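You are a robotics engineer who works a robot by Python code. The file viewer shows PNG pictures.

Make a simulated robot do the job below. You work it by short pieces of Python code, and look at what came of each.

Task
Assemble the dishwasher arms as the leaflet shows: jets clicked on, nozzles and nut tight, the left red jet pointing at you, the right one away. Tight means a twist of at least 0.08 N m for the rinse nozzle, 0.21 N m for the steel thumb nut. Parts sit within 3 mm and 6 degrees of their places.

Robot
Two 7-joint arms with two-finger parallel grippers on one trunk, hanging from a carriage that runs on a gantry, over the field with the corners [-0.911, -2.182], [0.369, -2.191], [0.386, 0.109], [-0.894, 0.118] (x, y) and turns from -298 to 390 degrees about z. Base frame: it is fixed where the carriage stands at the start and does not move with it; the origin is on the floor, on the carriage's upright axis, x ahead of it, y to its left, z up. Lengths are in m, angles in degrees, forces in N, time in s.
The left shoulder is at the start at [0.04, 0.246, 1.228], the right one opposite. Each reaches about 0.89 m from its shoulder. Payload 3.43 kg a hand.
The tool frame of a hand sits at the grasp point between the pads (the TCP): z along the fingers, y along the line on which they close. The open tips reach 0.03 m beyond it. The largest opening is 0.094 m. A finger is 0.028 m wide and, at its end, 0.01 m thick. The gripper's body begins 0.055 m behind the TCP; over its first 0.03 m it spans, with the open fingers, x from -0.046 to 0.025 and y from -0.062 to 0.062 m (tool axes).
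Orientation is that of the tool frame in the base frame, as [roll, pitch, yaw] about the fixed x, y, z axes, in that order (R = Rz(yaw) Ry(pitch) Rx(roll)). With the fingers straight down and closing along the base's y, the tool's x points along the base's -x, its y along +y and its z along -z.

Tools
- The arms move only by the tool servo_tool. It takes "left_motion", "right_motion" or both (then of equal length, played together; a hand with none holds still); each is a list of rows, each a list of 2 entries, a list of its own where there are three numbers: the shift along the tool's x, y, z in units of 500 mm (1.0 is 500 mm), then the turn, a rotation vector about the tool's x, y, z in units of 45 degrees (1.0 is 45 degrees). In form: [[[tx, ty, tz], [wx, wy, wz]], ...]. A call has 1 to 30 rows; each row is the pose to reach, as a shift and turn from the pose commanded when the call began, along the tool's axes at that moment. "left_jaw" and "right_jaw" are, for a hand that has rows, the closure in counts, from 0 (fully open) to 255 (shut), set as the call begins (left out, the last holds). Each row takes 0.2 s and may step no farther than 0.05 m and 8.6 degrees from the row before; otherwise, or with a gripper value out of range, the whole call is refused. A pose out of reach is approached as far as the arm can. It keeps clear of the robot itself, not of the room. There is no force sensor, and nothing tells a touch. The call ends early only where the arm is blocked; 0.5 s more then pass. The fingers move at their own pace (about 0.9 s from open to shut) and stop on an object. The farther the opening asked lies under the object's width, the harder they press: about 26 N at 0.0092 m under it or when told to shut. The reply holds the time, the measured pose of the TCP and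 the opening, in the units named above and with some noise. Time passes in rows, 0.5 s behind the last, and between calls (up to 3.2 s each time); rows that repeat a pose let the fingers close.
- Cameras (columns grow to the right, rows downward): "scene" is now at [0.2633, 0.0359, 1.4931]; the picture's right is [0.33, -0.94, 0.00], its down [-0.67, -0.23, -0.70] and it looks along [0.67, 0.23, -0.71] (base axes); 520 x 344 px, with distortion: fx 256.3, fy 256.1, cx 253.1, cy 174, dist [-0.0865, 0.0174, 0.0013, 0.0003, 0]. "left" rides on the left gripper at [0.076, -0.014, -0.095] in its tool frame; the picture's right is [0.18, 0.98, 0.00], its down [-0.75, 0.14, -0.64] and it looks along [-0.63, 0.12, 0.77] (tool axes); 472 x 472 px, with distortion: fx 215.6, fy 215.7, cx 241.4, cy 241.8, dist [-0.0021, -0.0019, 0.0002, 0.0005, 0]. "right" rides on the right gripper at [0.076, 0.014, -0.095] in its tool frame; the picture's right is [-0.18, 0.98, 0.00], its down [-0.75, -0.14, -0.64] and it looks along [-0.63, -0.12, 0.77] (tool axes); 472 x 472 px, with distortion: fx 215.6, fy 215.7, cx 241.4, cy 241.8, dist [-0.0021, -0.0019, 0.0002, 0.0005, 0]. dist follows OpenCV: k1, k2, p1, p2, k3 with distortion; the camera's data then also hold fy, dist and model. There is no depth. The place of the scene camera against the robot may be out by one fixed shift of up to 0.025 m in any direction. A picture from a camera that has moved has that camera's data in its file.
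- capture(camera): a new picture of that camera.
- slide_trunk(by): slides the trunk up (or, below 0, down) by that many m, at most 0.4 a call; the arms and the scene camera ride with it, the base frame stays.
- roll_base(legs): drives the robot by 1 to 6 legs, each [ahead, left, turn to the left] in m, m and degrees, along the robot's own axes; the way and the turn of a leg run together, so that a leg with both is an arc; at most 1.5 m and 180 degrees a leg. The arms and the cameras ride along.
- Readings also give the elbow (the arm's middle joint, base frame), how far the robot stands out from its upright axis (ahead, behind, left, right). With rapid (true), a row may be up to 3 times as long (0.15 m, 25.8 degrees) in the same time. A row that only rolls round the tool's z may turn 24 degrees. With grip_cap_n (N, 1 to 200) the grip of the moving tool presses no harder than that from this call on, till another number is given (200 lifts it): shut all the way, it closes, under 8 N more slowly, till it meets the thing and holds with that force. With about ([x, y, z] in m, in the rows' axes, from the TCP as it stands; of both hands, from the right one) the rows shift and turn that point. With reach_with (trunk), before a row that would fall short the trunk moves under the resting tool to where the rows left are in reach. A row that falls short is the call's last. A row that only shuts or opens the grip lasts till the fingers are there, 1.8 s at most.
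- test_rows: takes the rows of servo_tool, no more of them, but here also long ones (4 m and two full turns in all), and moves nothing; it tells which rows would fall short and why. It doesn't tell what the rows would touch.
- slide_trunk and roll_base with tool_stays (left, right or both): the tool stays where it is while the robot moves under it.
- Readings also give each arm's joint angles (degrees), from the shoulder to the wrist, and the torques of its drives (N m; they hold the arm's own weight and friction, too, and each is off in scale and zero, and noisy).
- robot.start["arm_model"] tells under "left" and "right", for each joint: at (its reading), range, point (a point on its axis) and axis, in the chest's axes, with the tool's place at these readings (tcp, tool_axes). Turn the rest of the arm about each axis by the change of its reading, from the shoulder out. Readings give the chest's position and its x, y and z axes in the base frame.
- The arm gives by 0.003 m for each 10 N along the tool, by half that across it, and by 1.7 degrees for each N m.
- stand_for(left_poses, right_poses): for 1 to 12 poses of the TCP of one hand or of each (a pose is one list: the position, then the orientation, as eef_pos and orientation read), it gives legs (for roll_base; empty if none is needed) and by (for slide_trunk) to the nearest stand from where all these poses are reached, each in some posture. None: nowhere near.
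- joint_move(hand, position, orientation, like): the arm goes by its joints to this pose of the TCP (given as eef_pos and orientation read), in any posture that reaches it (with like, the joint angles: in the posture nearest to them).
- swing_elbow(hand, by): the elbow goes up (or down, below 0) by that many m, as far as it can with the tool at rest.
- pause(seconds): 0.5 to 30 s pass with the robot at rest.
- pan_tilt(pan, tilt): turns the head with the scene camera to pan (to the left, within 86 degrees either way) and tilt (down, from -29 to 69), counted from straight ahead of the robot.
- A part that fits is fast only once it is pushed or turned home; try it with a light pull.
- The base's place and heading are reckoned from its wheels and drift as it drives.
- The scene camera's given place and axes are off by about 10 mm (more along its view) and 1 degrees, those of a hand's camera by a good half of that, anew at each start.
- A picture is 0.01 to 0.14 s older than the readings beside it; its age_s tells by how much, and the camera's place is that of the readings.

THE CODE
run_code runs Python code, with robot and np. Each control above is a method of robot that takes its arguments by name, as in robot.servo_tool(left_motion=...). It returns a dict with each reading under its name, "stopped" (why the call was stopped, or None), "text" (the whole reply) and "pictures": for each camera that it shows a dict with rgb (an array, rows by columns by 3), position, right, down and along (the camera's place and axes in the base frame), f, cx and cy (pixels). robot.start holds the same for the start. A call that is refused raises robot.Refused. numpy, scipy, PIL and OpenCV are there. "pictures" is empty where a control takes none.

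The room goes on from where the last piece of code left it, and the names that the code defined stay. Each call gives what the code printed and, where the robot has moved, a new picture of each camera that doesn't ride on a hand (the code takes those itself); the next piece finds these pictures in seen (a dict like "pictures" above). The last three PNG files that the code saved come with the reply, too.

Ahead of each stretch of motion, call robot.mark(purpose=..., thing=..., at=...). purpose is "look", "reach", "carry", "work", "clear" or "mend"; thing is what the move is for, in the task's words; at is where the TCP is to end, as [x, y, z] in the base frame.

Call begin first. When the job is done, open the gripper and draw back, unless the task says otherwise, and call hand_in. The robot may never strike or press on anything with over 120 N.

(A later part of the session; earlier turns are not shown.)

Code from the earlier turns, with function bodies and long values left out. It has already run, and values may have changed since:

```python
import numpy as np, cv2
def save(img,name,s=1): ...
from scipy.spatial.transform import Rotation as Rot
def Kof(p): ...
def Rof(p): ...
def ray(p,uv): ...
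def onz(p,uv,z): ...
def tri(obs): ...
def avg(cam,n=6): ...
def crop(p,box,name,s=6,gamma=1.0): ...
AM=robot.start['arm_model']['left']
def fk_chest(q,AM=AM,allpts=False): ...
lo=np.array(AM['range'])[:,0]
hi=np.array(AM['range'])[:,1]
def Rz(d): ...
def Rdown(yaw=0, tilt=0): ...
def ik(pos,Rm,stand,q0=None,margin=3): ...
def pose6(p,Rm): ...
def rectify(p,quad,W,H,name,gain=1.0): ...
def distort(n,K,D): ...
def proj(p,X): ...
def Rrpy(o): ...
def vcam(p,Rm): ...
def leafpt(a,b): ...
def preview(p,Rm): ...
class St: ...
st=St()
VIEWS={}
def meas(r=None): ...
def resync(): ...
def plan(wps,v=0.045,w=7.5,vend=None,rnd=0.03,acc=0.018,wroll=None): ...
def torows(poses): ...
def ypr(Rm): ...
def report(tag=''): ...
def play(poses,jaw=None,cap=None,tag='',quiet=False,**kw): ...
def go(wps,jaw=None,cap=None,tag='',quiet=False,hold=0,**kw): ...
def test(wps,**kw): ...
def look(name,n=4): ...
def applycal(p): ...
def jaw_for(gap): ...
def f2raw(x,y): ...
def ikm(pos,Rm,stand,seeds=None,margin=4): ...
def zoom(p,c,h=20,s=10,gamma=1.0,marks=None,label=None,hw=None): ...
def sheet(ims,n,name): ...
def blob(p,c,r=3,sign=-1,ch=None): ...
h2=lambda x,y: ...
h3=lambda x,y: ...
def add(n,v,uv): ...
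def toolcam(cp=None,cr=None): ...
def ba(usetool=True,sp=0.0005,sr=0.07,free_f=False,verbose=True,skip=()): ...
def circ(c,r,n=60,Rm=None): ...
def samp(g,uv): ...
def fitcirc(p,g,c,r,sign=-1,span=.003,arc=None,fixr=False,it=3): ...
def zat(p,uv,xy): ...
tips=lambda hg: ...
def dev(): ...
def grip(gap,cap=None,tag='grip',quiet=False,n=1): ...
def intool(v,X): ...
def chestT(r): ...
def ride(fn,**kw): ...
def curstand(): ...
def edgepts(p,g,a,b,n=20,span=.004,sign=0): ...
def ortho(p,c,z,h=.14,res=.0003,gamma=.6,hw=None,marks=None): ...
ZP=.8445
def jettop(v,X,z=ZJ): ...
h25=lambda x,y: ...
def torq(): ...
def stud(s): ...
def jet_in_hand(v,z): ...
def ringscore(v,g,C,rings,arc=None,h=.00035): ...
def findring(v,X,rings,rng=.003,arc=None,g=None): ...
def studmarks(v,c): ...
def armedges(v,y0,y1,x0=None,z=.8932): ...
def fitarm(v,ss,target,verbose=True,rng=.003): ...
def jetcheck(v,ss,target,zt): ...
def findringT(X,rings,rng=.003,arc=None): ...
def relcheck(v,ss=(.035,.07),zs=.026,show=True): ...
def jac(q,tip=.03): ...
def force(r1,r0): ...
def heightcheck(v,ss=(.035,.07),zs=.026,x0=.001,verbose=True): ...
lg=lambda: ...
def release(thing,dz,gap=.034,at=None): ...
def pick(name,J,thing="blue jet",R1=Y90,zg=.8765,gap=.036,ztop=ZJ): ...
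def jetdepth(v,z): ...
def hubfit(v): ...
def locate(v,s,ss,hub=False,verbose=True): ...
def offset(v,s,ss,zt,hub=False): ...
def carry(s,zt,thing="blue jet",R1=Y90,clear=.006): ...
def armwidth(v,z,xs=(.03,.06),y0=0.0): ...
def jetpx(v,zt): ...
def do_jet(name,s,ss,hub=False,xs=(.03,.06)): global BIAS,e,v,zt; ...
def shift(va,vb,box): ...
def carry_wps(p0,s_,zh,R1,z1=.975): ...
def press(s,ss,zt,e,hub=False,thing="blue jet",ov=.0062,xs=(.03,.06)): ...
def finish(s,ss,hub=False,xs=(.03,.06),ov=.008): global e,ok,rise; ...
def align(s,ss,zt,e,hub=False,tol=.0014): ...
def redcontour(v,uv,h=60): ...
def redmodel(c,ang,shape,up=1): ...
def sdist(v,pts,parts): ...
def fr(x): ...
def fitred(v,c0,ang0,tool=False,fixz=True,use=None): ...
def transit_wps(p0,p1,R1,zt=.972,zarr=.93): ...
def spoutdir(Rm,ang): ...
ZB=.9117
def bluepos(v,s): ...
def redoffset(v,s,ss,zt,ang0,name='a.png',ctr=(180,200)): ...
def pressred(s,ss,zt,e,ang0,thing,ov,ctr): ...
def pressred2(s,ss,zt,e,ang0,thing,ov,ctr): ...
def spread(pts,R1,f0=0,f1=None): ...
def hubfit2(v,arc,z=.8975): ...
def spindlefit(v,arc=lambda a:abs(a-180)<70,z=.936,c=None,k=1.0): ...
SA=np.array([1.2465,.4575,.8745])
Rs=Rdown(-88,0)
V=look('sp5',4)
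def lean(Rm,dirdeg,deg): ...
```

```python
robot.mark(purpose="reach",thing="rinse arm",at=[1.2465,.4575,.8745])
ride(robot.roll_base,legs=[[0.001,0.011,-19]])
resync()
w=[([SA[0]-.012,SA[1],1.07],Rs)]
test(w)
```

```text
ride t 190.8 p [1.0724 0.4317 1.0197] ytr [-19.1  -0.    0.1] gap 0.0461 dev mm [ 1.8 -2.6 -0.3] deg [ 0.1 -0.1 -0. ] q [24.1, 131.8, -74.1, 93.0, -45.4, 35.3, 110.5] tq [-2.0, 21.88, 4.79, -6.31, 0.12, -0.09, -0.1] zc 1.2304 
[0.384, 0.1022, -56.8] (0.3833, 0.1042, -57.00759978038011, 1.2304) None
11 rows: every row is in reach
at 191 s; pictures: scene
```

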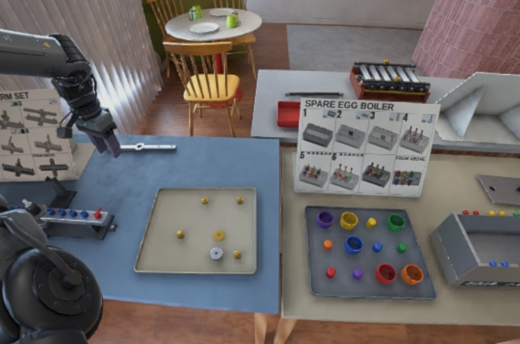

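```python
go(w,jaw=jaw_for(.056),tag='over short',w=8.2)
ride(robot.slide_trunk,by=-0.125)
V=look('sh1',6);g=V['f32'].mean(2)
ci=fitcirc(V,g,[SA[0],SA[1],.853],.0085,1,.005);co=fitcirc(V,g,ci[0],.018,-1,.003,arc=lambda a:(abs(a-180)<50)|(a<50)|(a>310));print(ci,co)
test([([ci[0][0],ci[0][1],.92],Rs),([ci[0][0],ci[0][1],.870],Rs)])
save(V['rgb'][:320],'a.png',3.2)
```

```text
over short t 193.2 p [1.2359 0.4578 1.0701] ytr [-87.9  -0.   -0.1] gap 0.0561 dev mm [1.4 0.3 0.1] deg [-0.   0.1  0.1] q [-23.0, 116.2, -58.5, 41.3, -18.7, 72.0, 54.7] tq [3.24, 26.71, -0.12, -9.63, 0.0, -0.17, -0.06] zc 1.2304 
ride t 195.2 p [1.2344 0.4571 0.9456] ytr [-87.8  -0.    0. ] gap 0.0561 dev mm [1.4 0.3 0.1] deg [-0.   0.1  0.1] q [-22.7, 116.3, -59.1, 41.6, -17.4, 71.9, 55.9] tq [2.49, 25.95, 0.28, -9.65, 0.16, -0.19, -0.06] zc 1.1031 
[0.3841, 0.1023, -56.8] (0.3828, 0.1048, -57.03618258247993, 1.1031) None
(array([1.24496462, 0.4562008 , 0.853     ]), np.float64(0.008506729654794477), 0.08639292484385598) (array([1.24494161, 0.45657061, 0.853     ]), np.float64(0.01784964711719622), 0.15685458734433197)
4 rows: every row is in reach
at 195 s; pictures: scene, a.png
```

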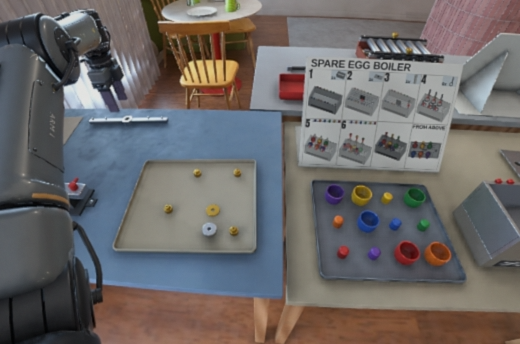

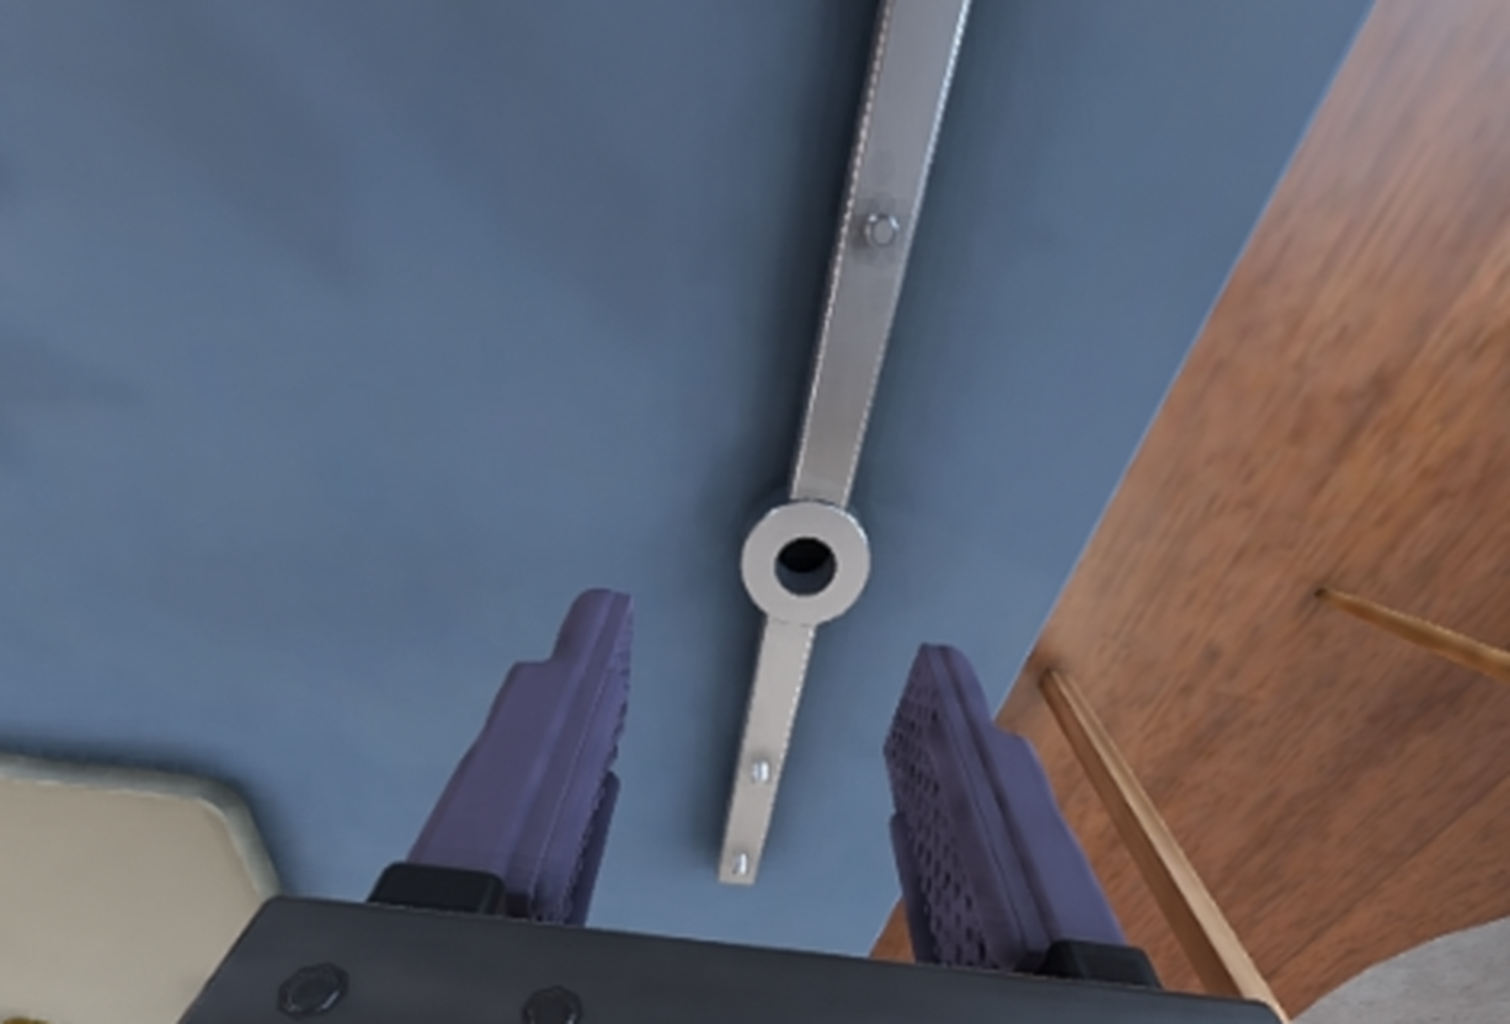

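```python
X=np.array([onz(V,h3(*u),.856) for u in[(881,230),(759,777),(739,870)]]);print(X.round(4));sl=np.polyfit(X[:,1],X[:,0],1)[0];yw=-90-np.degrees(sl);print(yw)
Rs=Rdown(yw-.2,0)
tg=np.array([ci[0][0],ci[0][1],.8730])-dev()*[.8,.5,0]
go([([tg[0],tg[1],.905],Rs),(tg,Rs)],tag='short down',v=.025,acc=.012,vend=.004,rnd=.015)
V0=V;V=look('sh2',5);g=V['f32'].mean(2)
c,rr,er=fitcirc(V,g,ci[0],.0085,1,.004);print(c.round(4),rr,er,intool(V,c).round(4),tri([(V,proj(V,c)),(V0,proj(V0,ci[0]))]))
print(fitcirc(V,g,c,.018,-1,.003,arc=lambda a:(abs(a-180)<50)|(a<50)|(a>310)))
sheet([zoom(V,(242,170),130,4,.8,[proj(V,circ(c,rr))],hw=110)],1,'a.png')
```

```text
[[1.2419 0.5313 0.856 ]
 [1.2476 0.3809 0.856 ]
 [1.2497 0.333  0.856 ]]
-87.75931563739982
short down t 196.8 p [1.2469 0.4559 0.8717] ytr [-87.8  -0.    0. ] gap 0.0561 dev mm [ 3.1 -0.1 -1.3] deg [ 0.  -0.   0.2] q [-36.9, 108.5, -47.1, 35.4, -12.2, 69.0, 60.3] tq [3.59, 24.12, -0.2, -9.63, -0.01, -0.1, -0.16] zc 1.103 
[1.2466 0.4558 0.853 ] 0.00867357203331961 0.06907943641529703 [-0.0001 -0.0003  0.0187] (array([1.24564212, 0.45657038, 0.85403297]), [0.0008, 0.0008])
(array([1.24661568, 0.45616812, 0.853     ]), np.float64(0.017993327716551898), 0.15543238348047916)
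at 197 s; pictures: scene, a.png
```

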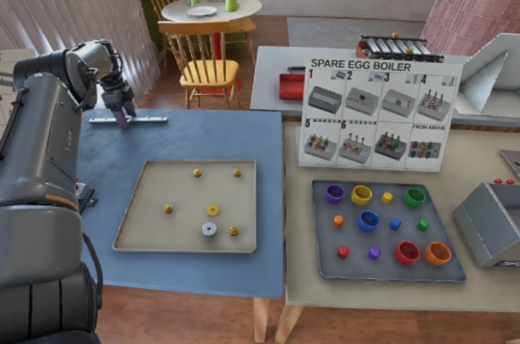

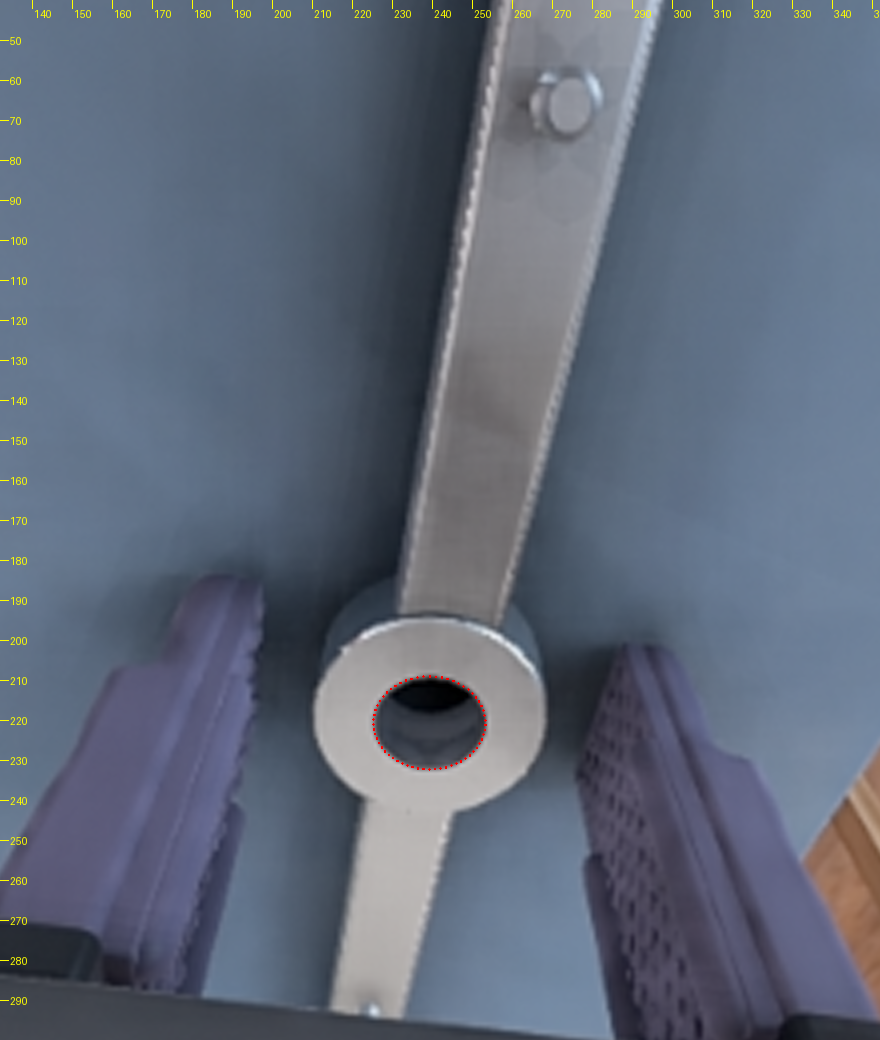

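```python
for h in(-32,-36,-40):
    print(h,[f"{n}:{(lambda r:(round(r[1]),r[0].round(0).tolist()))(ikm(p,Rdown(-60),(.383,.105,h,1.228),seeds=[[20,125,-70,90,-40,35,60],[-50,130,25,110,-50,10,100]]))}" for n,p in[('far',[1.04,.634,.965]),('near',[.794,.634,.965]),('nearup',[.794,.634,1.02]),('g1',[.857,.05,.877]),('g4',[1.03,.06,.877])]])
grip(0.0);assert .033<st.r['left_finger_gap']<.038
zt=st.r['left_eef_pos'][2]-.8535
robot.mark(purpose="carry",thing="rinse arm",at=[.917,.634,.953])
ride(robot.slide_trunk,by=0.125)
V=look('sh3',4);T=toolcam();cw,rw,er=fitcirc(T,V['f32'].mean(2),[0,0,zt],.0086,1,.003);print(cw,rw,er)
b=np.array(curstand()[:2]);TURN=20
pre=np.r_[b+Rz(-TURN)[:2,:2]@(np.array([.9165,.634])-b),1.02];Rpre=Rdown(-.5-TURN)
w=spread([[st.P[0]-.02,st.P[1]-.005,1.012],pre],Rpre);print(pre);test(w)
sheet([zoom(V,(242,170),130,3,.8,[proj(T,circ(cw,rw))],hw=110)],1,'a.png')
```

```text
-32 ['far:(0, [-22.0, 118.0, -36.0, 68.0, -38.0, 44.0, 59.0])', 'near:(0, [40.0, 137.0, -85.0, 113.0, -47.0, 19.0, 48.0])', 'nearup:(0, [35.0, 143.0, -79.0, 114.0, -48.0, 26.0, 48.0])', 'g1:(0, [84.0, 43.0, -98.0, 110.0, -80.0, -8.0, 128.0])', 'g4:(55, [-62.0, 143.0, 31.0, 94.0, -42.0, 17.0, 117.0])']
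-36 ['far:(0, [-10.0, 116.0, -48.0, 69.0, -39.0, 43.0, 56.0])', 'near:(0, [42.0, 141.0, -91.0, 113.0, -44.0, 20.0, 46.0])', 'nearup:(0, [64.0, 143.0, -81.0, 111.0, -76.0, 17.0, 37.0])', 'g1:(0, [84.0, 49.0, -98.0, 114.0, -80.0, -9.0, 130.0])', 'g4:(30, [-62.0, 143.0, 28.0, 93.0, -41.0, 19.0, 119.0])']
-40 ['far:(0, [0.0, 117.0, -62.0, 70.0, -36.0, 44.0, 57.0])', 'near:(0, [27.0, 143.0, -99.0, 113.0, -24.0, 24.0, 52.0])', 'nearup:(23, [67.0, 143.0, -84.0, 105.0, -80.0, 16.0, 34.0])', 'g1:(0, [83.0, 55.0, -98.0, 117.0, -80.0, -10.0, 132.0])', 'g4:(5, [-62.0, 143.0, 23.0, 91.0, -40.0, 21.0, 121.0])']
grip t 197.8 p [1.2469 0.4559 0.8719] ytr [-88.2  -0.    0. ] gap 0.0356 dev mm [ 3.1 -0.1 -1.1] deg [-0.   0.  -0.2] q [-36.7, 108.6, -47.3, 35.5, -12.1, 68.9, 60.0] tq [3.35, 23.68, 0.03, -9.71, 0.06, -0.16, -0.06] zc 1.103 
ride t 199.9 p [1.2445 0.4562 0.9961] ytr [-88.2  -0.   -0.1] gap 0.0356 dev mm [ 3.1 -0.1 -1.1] deg [-0.  -0.  -0.2] q [-36.5, 108.6, -46.8, 35.5, -14.2, 68.9, 58.3] tq [3.92, 25.36, -0.23, -10.86, 0.06, 0.03, -0.13] zc 1.2259 
[0.384, 0.1023, -56.8] (0.3828, 0.1051, -57.03618258247993, 1.2259) None
[0.00000783 0.00012037 0.0184    ] 0.008656122045797491 0.06824783814905712
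[1.06520841 0.41956728 1.02      ]
11 rows: every row is in reach
at 200 s; pictures: scene, a.png
```

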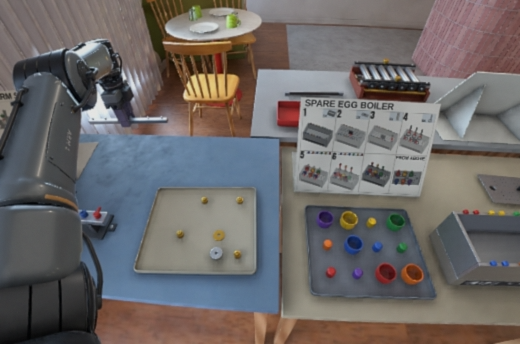

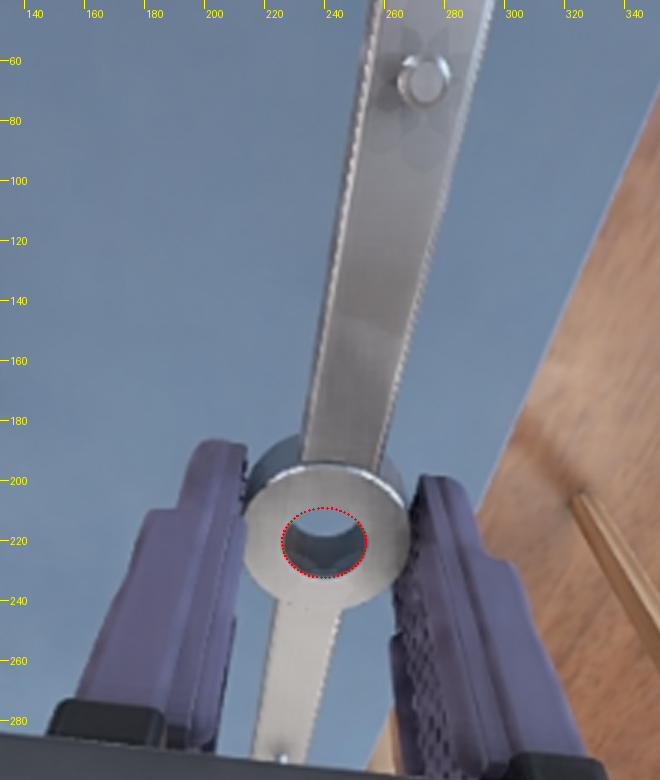

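```python
A=VIEWS['v1'];ZN=.8605
GP={n:onz(A,blob(A,h2(*u),2,-1,0),ZN)+[-.002,-.0015,0] for n,u in dict(g1=(85,103),g2=(322,137),g3=(325,307),g4=(223,332)).items()};print(GP)
def fastjac_ik(pos,Rm,stand,q0,margin=5,it=60):
    x,y,h,zc=stand;Rb=Rz(h);pc=Rb.T@(np.array(pos)-[x,y,zc]);Rc=Rb.T@Rm;q=np.array(q0,float);l,u=lo+margin,hi-margin;l[6]=-400;u[6]=400
    for i in range(it):
        Rr=np.eye(3);t=np.zeros(3);ax=[];pt=[]
        for j in range(7):
            a=np.array(AM['axis'][j]);a=a/np.linalg.norm(a);p=np.array(AM['point'][j]);ax.append(Rr@a);pt.append(Rr@p+t)
            Ri=cv2.Rodrigues(a*np.radians(q[j]-AM['at'][j]))[0];t=Rr@(p-Ri@p)+t;Rr=Rr@Ri
        Tc=Rr@np.array(AM['tcp'])+t;O=Rr@np.array(AM['tool_axes']).T;ax=np.array(ax)
        er=np.r_[pc-Tc,cv2.Rodrigues(Rc@O.T)[0].ravel()*.3]
        if np.linalg.norm(er)<3e-4:break
        J=np.vstack([np.cross(ax,Tc-np.array(pt)).T,ax.T*.3]);free=np.ones(7,bool)
        for _ in range(3):
            Jf=J*free;d=np.degrees(Jf.T@np.linalg.solve(Jf@Jf.T+1e-4*np.eye(6),er));bad=((q<=l+1e-6)&(d<0))|((q>=u-1e-6)&(d>0))
            if not bad.any():break
            free&=~bad
        q=np.clip(q+d*min(1,12/np.abs(d).max()),l,u)
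    return q,np.linalg.norm(er)*1e3
tg=[('far',[1.04,.634,.965],0),('farup',[1.04,.634,1.02],0),('near',[.794,.634,.965],0),('nearup',[.794,.634,1.01],0),('g1',np.r_[GP['g1'][:2],.877],1),('g1up',np.r_[GP['g1'][:2],.93],1),('g4',np.r_[GP['g4'][:2],.877],1),('g4up',np.r_[GP['g4'][:2],.93],1),('nut',[.85,.104,.873],1)]
sd=[[20,125,-70,90,-40,35,60],[-50,130,25,110,-50,10,100]]
for bx,by in((.383,.105),(.37,.07),(.35,.05)):
 for h in(-30,-35,-40):
  for zc in(1.228,1.28):
    print(bx,by,h,zc,[f"{n}:{fastjac_ik(p,Rdown(-60),(bx,by,h,zc),sd[k])[1]:.0f}" for n,p,k in tg])
```

```text
{'g1': array([0.85493485, 0.06291161, 0.8605    ]), 'g2': array([0.90089938, 0.21446317, 0.8605    ]), 'g3': array([1.01762416, 0.16751055, 0.8605    ]), 'g4': array([1.02319858, 0.06156717, 0.8605    ])}
0.383 0.105 -30 1.228 ['far:0', 'farup:0', 'near:0', 'nearup:0', 'g1:43', 'g1up:18', 'g4:71', 'g4up:48', 'nut:19']
0.383 0.105 -30 1.28 ['far:0', 'farup:0', 'near:0', 'nearup:0', 'g1:73', 'g1up:43', 'g4:99', 'g4up:70', 'nut:51']
0.383 0.105 -35 1.228 ['far:0', 'farup:0', 'near:0', 'nearup:0', 'g1:17', 'g1up:0', 'g4:39', 'g4up:15', 'nut:0']
0.383 0.105 -35 1.28 ['far:0', 'farup:0', 'near:0', 'nearup:0', 'g1:48', 'g1up:16', 'g4:69', 'g4up:38', 'nut:29']
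0.383 0.105 -40 1.228 ['far:0', 'farup:0', 'near:0', 'nearup:26', 'g1:0', 'g1up:0', 'g4:8', 'g4up:0', 'nut:0']
0.383 0.105 -40 1.28 ['far:0', 'farup:0', 'near:0', 'nearup:0', 'g1:25', 'g1up:0', 'g4:41', 'g4up:8', 'nut:8']
0.37 0.07 -30 1.228 ['far:0', 'farup:0', 'near:0', 'nearup:0', 'g1:20', 'g1up:0', 'g4:55', 'g4up:31', 'nut:0']
0.37 0.07 -30 1.28 ['far:0', 'farup:0', 'near:0', 'nearup:0', 'g1:52', 'g1up:20', 'g4:84', 'g4up:54', 'nut:32']
0.37 0.07 -35 1.228 ['far:0', 'farup:0', 'near:0', 'nearup:0', 'g1:0', 'g1up:0', 'g4:23', 'g4up:0', 'nut:0']
0.37 0.07 -35 1.28 ['far:0', 'farup:0', 'near:0', 'nearup:0', 'g1:28', 'g1up:0', 'g4:55', 'g4up:23', 'nut:10']
0.37 0.07 -40 1.228 ['far:0', 'farup:0', 'near:0', 'nearup:0', 'g1:0', 'g1up:0', 'g4:0', 'g4up:0', 'nut:0']
0.37 0.07 -40 1.28 ['far:0', 'farup:0', 'near:0', 'nearup:0', 'g1:6', 'g1up:0', 'g4:28', 'g4up:0', 'nut:0']
0.35 0.05 -30 1.228 ['far:0', 'farup:0', 'near:0', 'nearup:0', 'g1:9', 'g1up:0', 'g4:52', 'g4up:28', 'nut:0']
0.35 0.05 -30 1.28 ['far:1', 'farup:0', 'near:0', 'nearup:0', 'g1:41', 'g1up:8', 'g4:81', 'g4up:51', 'nut:21']
0.35 0.05 -35 1.228 ['far:0', 'farup:0', 'near:0', 'nearup:0', 'g1:0', 'g1up:0', 'g4:21', 'g4up:0', 'nut:0']
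0.35 0.05 -35 1.28 ['far:0', 'farup:0', 'near:0', 'nearup:0', 'g1:17', 'g1up:0', 'g4:52', 'g4up:20', 'nut:0']
0.35 0.05 -40 1.228 ['far:0', 'farup:0', 'near:0', 'nearup:0', 'g1:0', 'g1up:0', 'g4:0', 'g4up:0', 'nut:0']
0.35 0.05 -40 1.28 ['far:0', 'farup:0', 'near:0', 'nearup:0', 'g1:0', 'g1up:0', 'g4:26', 'g4up:0', 'nut:0']
at 200 s; pictures: none, as the robot has not moved
```

```python
bo=np.array(curstand()[:2]);ho=curstand()[2];bn=np.array([.375,.06]);hn=-40;TURN=hn-ho
pre=np.r_[bo+Rz(-TURN)[:2,:2]@(np.array([.9165,.634])-bn),1.015];Rpre=Rdown(-.5-TURN)
w=spread([[st.P[0]-.02,st.P[1]-.005,1.01],pre],Rpre);print(pre);test(w)
go(w,tag='draw in',w=8.2,rnd=.02)
leg=Rz(-(ho+hn)/2)[:2,:2]@(bn-bo);print(leg)
ride(robot.roll_base,legs=[[float(leg[0]),float(leg[1]),float(TURN)]])
V=look('sh4',6);save(V['rgb'][:320],'a.png',3.2)
```

```text
[1.06870691 0.49526658 1.015     ]
11 rows: every row is in reach
draw in t 202.3 p [1.0717 0.4966 1.0135] ytr [-17.8   0.1   0.1] gap 0.0356 dev mm [ 3.   1.3 -1.5] deg [ 0.1 -0.1 -0.3] q [28.7, 129.8, -82.2, 84.5, -46.0, 37.9, 102.7] tq [-4.12, 22.33, 5.19, -7.57, 0.12, 0.02, -0.1] zc 1.229 
[ 0.02862075 -0.03571698]
ride t 203.8 p [0.9195 0.6338 1.0144] ytr [-1.   0.1  0.1] gap 0.0356 dev mm [ 2.5  2.1 -1.5] deg [ 0.1 -0.1 -0.3] q [28.6, 129.8, -82.1, 84.5, -46.0, 38.0, 102.6] tq [-4.7, 21.84, 4.91, -7.63, 0.01, 0.03, -0.13] zc 1.2285 
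[0.3726, 0.0592, -40.1] (0.3739, 0.0597, -40.08360760888352, 1.2285) None
at 204 s; pictures: scene, a.png
```

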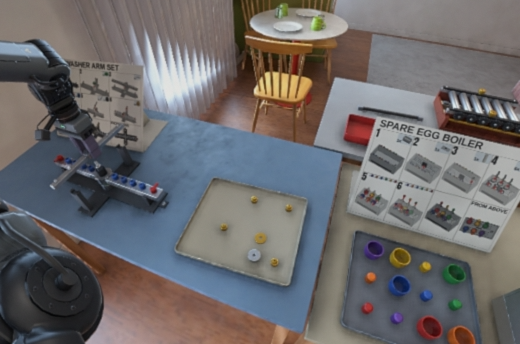

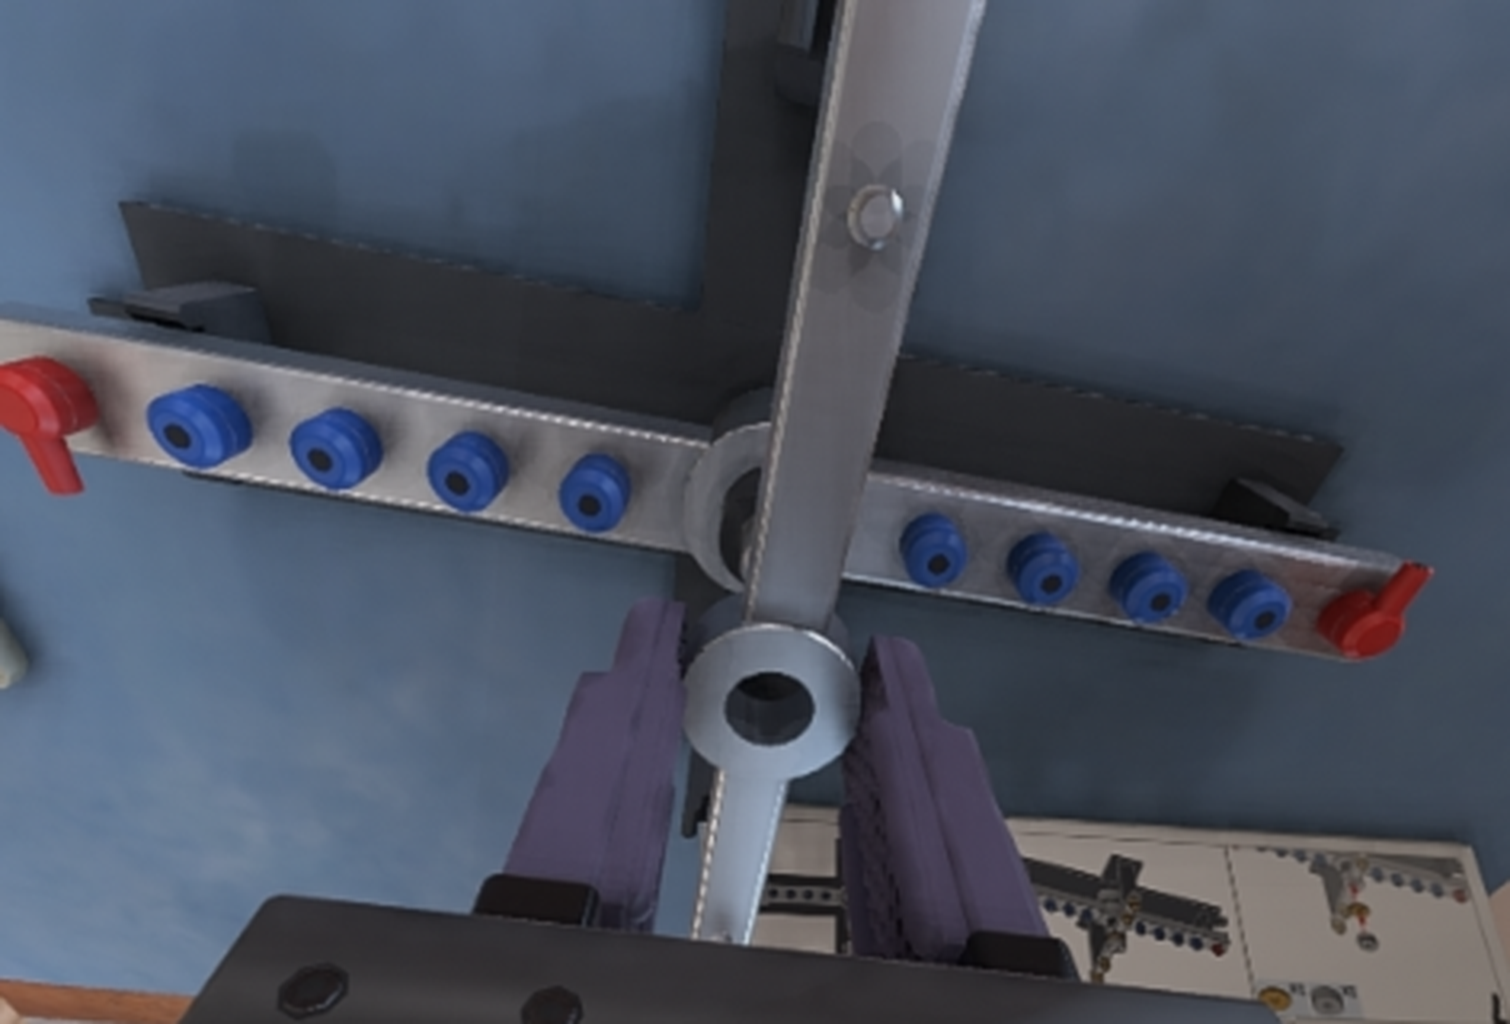

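```python
def blueline(v,ss=(-.155,-.12,-.085,-.05,.05,.085,.12,.155),verbose=True):
    o=v['position'];good=[]
    for q in ss:
        X=stud(q);uv=proj(v,[X[0],X[1],ZB])
        if not(12<uv[0]<460 and 12<uv[1]<280):continue
        try:c,rr,er=bluepos(v,q)
        except Exception:continue
        if .0026<rr<.0034 and er<.2:good.append((q,c))
    s_=np.array([g[0] for g in good]);cs=np.array([g[1] for g in good]);k=np.polyfit(s_,cs[:,1],1)[0];cc=o+(cs-o)/k
    px=np.polyfit(s_,cc[:,0],1);c=np.array([px[1],(cc[:,1]-s_).mean(),cc[0,2]])
    if verbose:print('  blue',s_.tolist(),'k',round(k,4),'slope',round(px[0],4),'centre',c.round(4),'res',np.abs(cc[:,0]-np.polyval(px,s_)).max().round(4))
    return c,px[0],k
c,sl,k=blueline(V)
g=V['f32'][...,2]
E1=edgepts(V,g,[.878,.45,ZP],[.878,.59,ZP],span=.005);E2=edgepts(V,g,[.880,.68,ZP],[.880,.82,ZP],span=.005);E=np.vstack([E1,E2]);print('plate edge',np.polyfit(E[:,1]-.634,E[:,0],1),E1[:,0].std(),E2[:,0].std())
E=edgepts(V,g,[.835,.604,ZP],[.872,.604,ZP],span=.005);print('cross edge',np.median(E,0))
gg=V['f32'].mean(2);T=toolcam()
cw,rw,er=fitcirc(T,gg,[0,0,zt],.0086,1,.003);print('hole',cw,rw,er,V['tcp']+V['Rt']@cw)
RST=[(.0025,0,1),(.0035,.001,1)]
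s1=findring(T,[.075,0,zt-.004],RST,.003,None,gg)[0];print('stud',s1,np.degrees(np.arctan2(s1[1]-cw[1],s1[0]-cw[0])))
V3=VIEWS['sh3'];g3=V3['f32'].mean(2)
for xs in((.025,.045),(.065,.085),(-.03,-.06)):
    sg0=np.sign(xs[1]-xs[0]);E=[edgepts(T,g3,[xs[0],sg*.008,zt+.003],[xs[1],sg*.008,zt+.003],span=.002,sign=0) for sg in(-1,1)];print(xs,np.median(E[0][:,1]).round(5),np.median(E[1][:,1]).round(5),(np.median(E[0][:,1])+np.median(E[1][:,1]))/2)
sheet([zoom(V,(273,68),20,14,.8,[proj(T,circ(s1,.0025,16)),proj(T,circ(s1+[0,0,.001],.0035,16))]),zoom(VIEWS['sh1'],h3(759,770),20,14,.8),zoom(VIEWS['long3'],h3(390,490),20,14,.6)],3,'a.png')
```

```text
blue [-0.155, -0.12, -0.085, -0.05, 0.05, 0.085, 0.12, 0.155] k 1.0095 slope 0.0085 centre [0.9171 0.6336 0.9135] res 0.0001
plate edge [0.00649029 0.87661426] 0.000990556932580034 0.0011577442710977719
cross edge [0.8535     0.60448104 0.8445    ]
hole [-0.00006165  0.00013269  0.0184    ] 0.008638302589963141 0.07696119144849889 [0.91959663 0.63396314 0.9960004 ]
stud [ 0.07545937 -0.00050625  0.0144    ] -0.48473547259939154
(0.025, 0.045) -0.00734 0.00641 -0.00046598985037380304
(0.065, 0.085) -0.00752 0.00711 -0.0002045113732089981
(-0.03, -0.06) -0.00673 0.00762 0.00044389968090101936
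at 204 s; pictures: a.png
```

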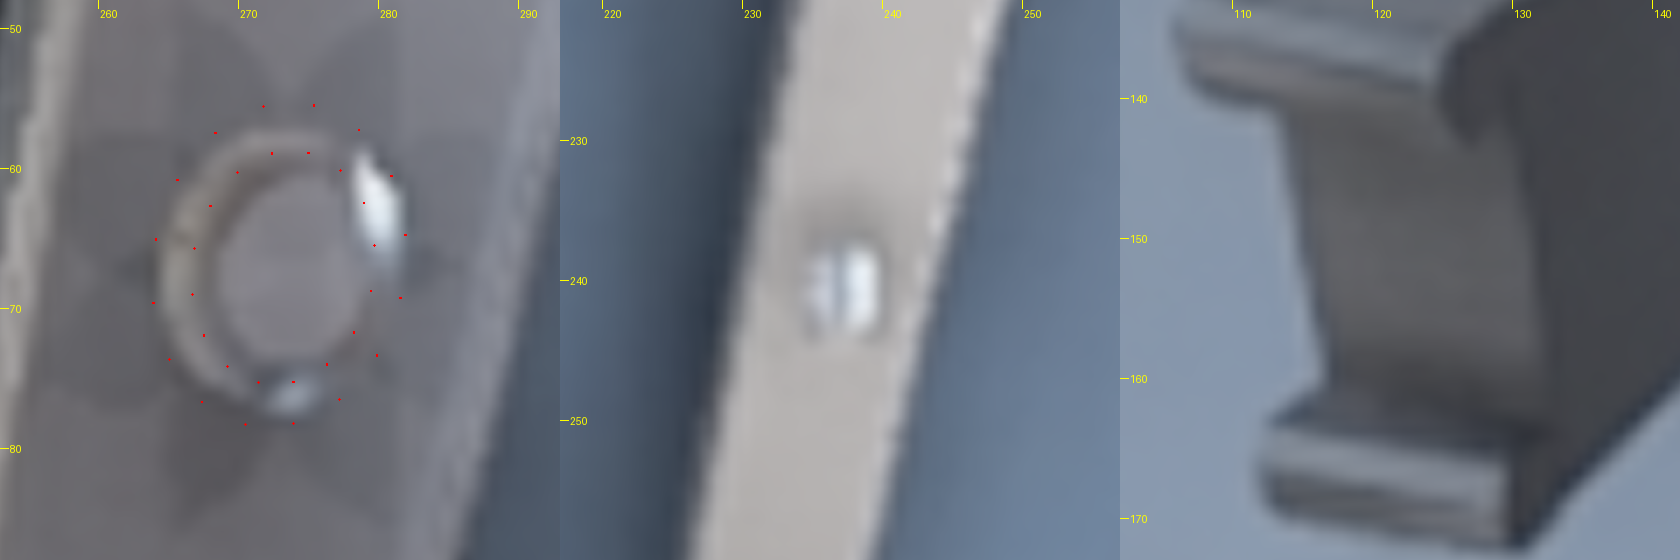

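```python
p=st.P+[-.0029,.0001,0];Rm=Rz(.3)@st.R
robot.mark(purpose="carry",thing="rinse arm",at=[.9165,.634,.953])
go([([p[0],p[1],.999],Rm),([p[0],p[1],.9795],Rm)],tag='on stud',v=.014,acc=.008,vend=.003,rnd=.006)
V=look('sh5',5);c,sl,k=blueline(V);ax=V['tcp']+V['Rt']@cw;print('hole',ax)
sheet([zoom(V,(240,218),26,14,.6,[proj(V,circ([ax[0],ax[1],.956+c[2]-ZB],.003,20))])],1,'a.png')
```

```text
on stud t 205.0 p [0.9163 0.6347 0.9759] ytr [-1.   0.1  0. ] gap 0.0356 dev mm [ 2.2  2.9 -3.6] deg [-0.  -0.1 -0.6] q [31.6, 126.8, -86.1, 84.6, -43.6, 34.6, 103.4] tq [-3.86, 22.76, 4.68, -6.67, 0.06, -0.15, -0.04] zc 1.2285 
  blue [-0.155, -0.12, -0.085, -0.05, 0.05, 0.085, 0.12, 0.155] k 1.0042 slope 0.0081 centre [0.9175 0.6337 0.9124] res 0.0001
hole [0.91639607 0.63483103 0.95750014]
at 205 s; pictures: scene, a.png
```

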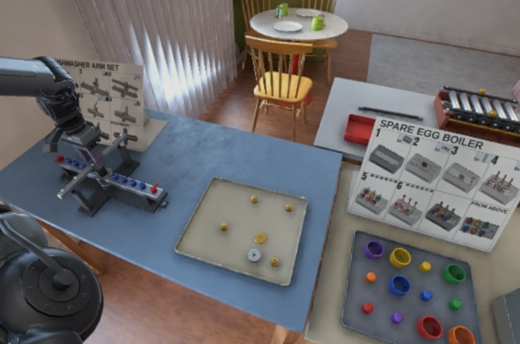

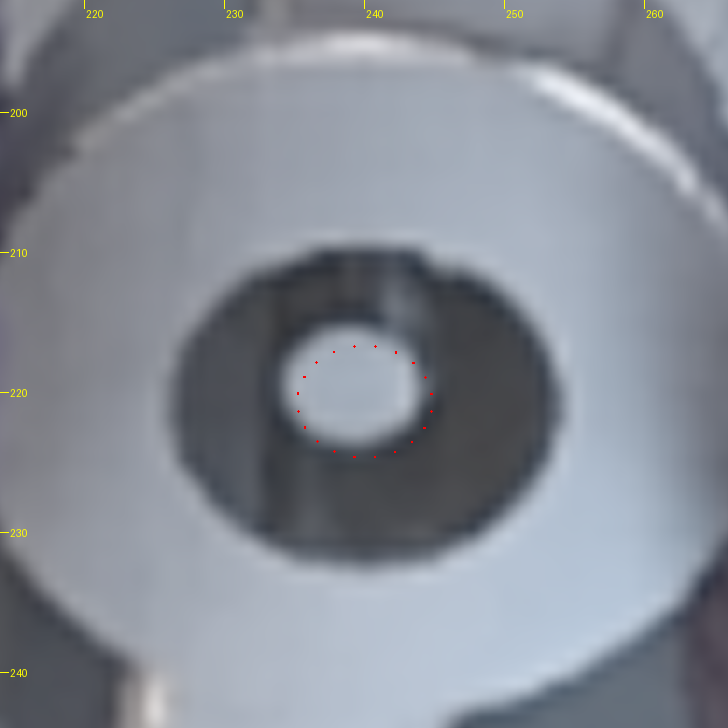

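```python
r0=lg();p=st.P+[-.0004,-.0006,0];Rm=Rz(.3)@st.R
play([(np.array([p[0],p[1],z]),Rm) for z in(.978,.975,.971,.967)],tag='thread');print(force(lg(),r0))
V=look('sh6',4);c,sl,k=blueline(V)
if dev()[2]<0.001:
    play([(np.array([p[0],p[1],z]),Rm) for z in(.963,.959,.956,.954)],tag='seat');print(force(lg(),r0))
V2=look('sh7',4);c,sl,k=blueline(V2);Sx=avg('scene',4)
sheet([zoom(V,(255,150),150,3,.7,hw=100),zoom(V2,(255,150),150,3,.7,hw=100),zoom(Sx,(100,170),50,9,.7,hw=33)[:,:594].repeat(1,1) if False else cv2.resize(zoom(Sx,(100,170),50,9,.7,hw=50),(600,900))],3,'a.png')
```

```text
thread t 206.1 p [0.9166 0.6344 0.9631] ytr [-0.6  0.1  0. ] gap 0.0356 dev mm [ 2.9  3.2 -3.9] deg [-0.  -0.1 -0.5] q [32.5, 125.6, -87.3, 84.4, -42.9, 33.4, 104.2] tq [-3.9, 22.31, 4.9, -6.04, 0.02, 0.08, -0.05] zc 1.2285 
[-0.4 -1.1 -0.1]
  blue [-0.12, -0.085, -0.05, 0.05, 0.085, 0.12, 0.155] k 0.9994 slope 0.0095 centre [0.9173 0.6345 0.9116] res 0.0001
seat t 207.1 p [0.9175 0.6345 0.9557] ytr [-0.7  0.2  0. ] gap 0.0356 dev mm [3.8 3.3 1.7] deg [-0.  -0.2 -0.6] q [33.2, 124.7, -88.3, 84.2, -42.2, 32.8, 104.4] tq [-4.14, 17.45, 3.65, -6.51, 0.45, -0.66, -0.03] zc 1.2287 
[  2.3   2.  -10.4]
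  blue [-0.12, -0.085, -0.05, 0.05, 0.085, 0.12, 0.155] k 1.0114 slope 0.0107 centre [0.918  0.6346 0.9132] res 0.0
at 207 s; pictures: scene, a.png
```

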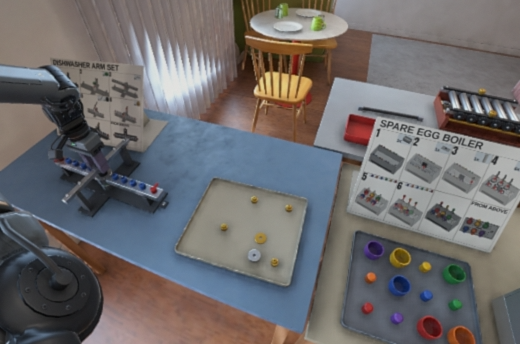

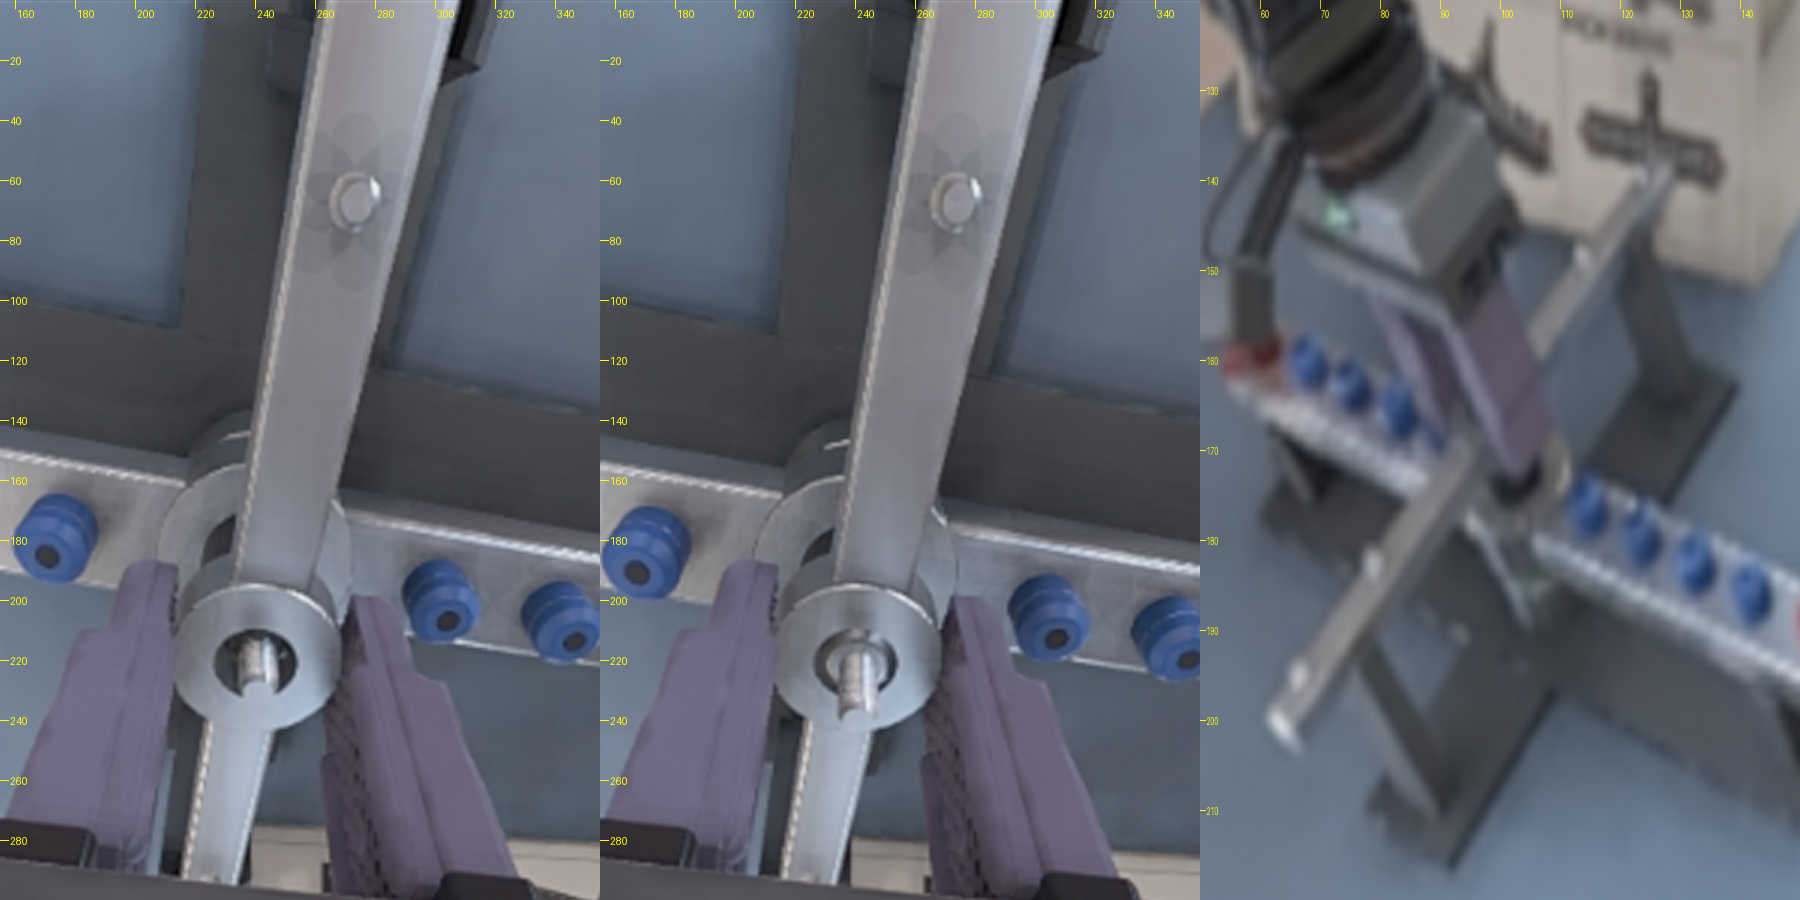

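```python
robot.mark(purpose="clear",thing="rinse arm",at=[.917,.634,1.01])
play([(st.P+[0,0,.003],st.R)],tag='ease',quiet=True) if False else None
grip(.052,quiet=True)
go([([st.P[0],st.P[1],1.018],st.R)],tag='up',v=.04,acc=.018)
resync()
V=look('sh8',6);c,sl,k=blueline(V);save(V['rgb'][:320],'a.png',3.2)
v1=VIEWS['r1at'];v2=VIEWS['b3pre'];v3=VIEWS['b7at'];v4=VIEWS['b4at']
ims=[zoom(vv,proj(vv,GP['g2']-[0,0,.008]),30,8,.9,label=n) for n,vv in(('r1at',v1),('b3pre',v2),('b4at',v4),('b1at',VIEWS['b1at']))]
sheet(ims,4,'b.png')
```

```text
up t 209.0 p [0.9147 0.6359 1.0147] ytr [-0.7  0.2  0. ] gap 0.0516 dev mm [ 1.   4.7 -3.3] deg [-0.  -0.2 -0.6] q [29.8, 130.4, -82.5, 85.1, -46.8, 37.6, 102.4] tq [-4.73, 20.53, 4.74, -7.06, 0.03, 0.01, -0.16] zc 1.2285 
  blue [-0.155, -0.12, -0.085, -0.05, 0.05, 0.085, 0.12, 0.155] k 1.0036 slope 0.0102 centre [0.9167 0.6349 0.9124] res 0.0001
at 209 s; pictures: scene, a.png, b.png
```

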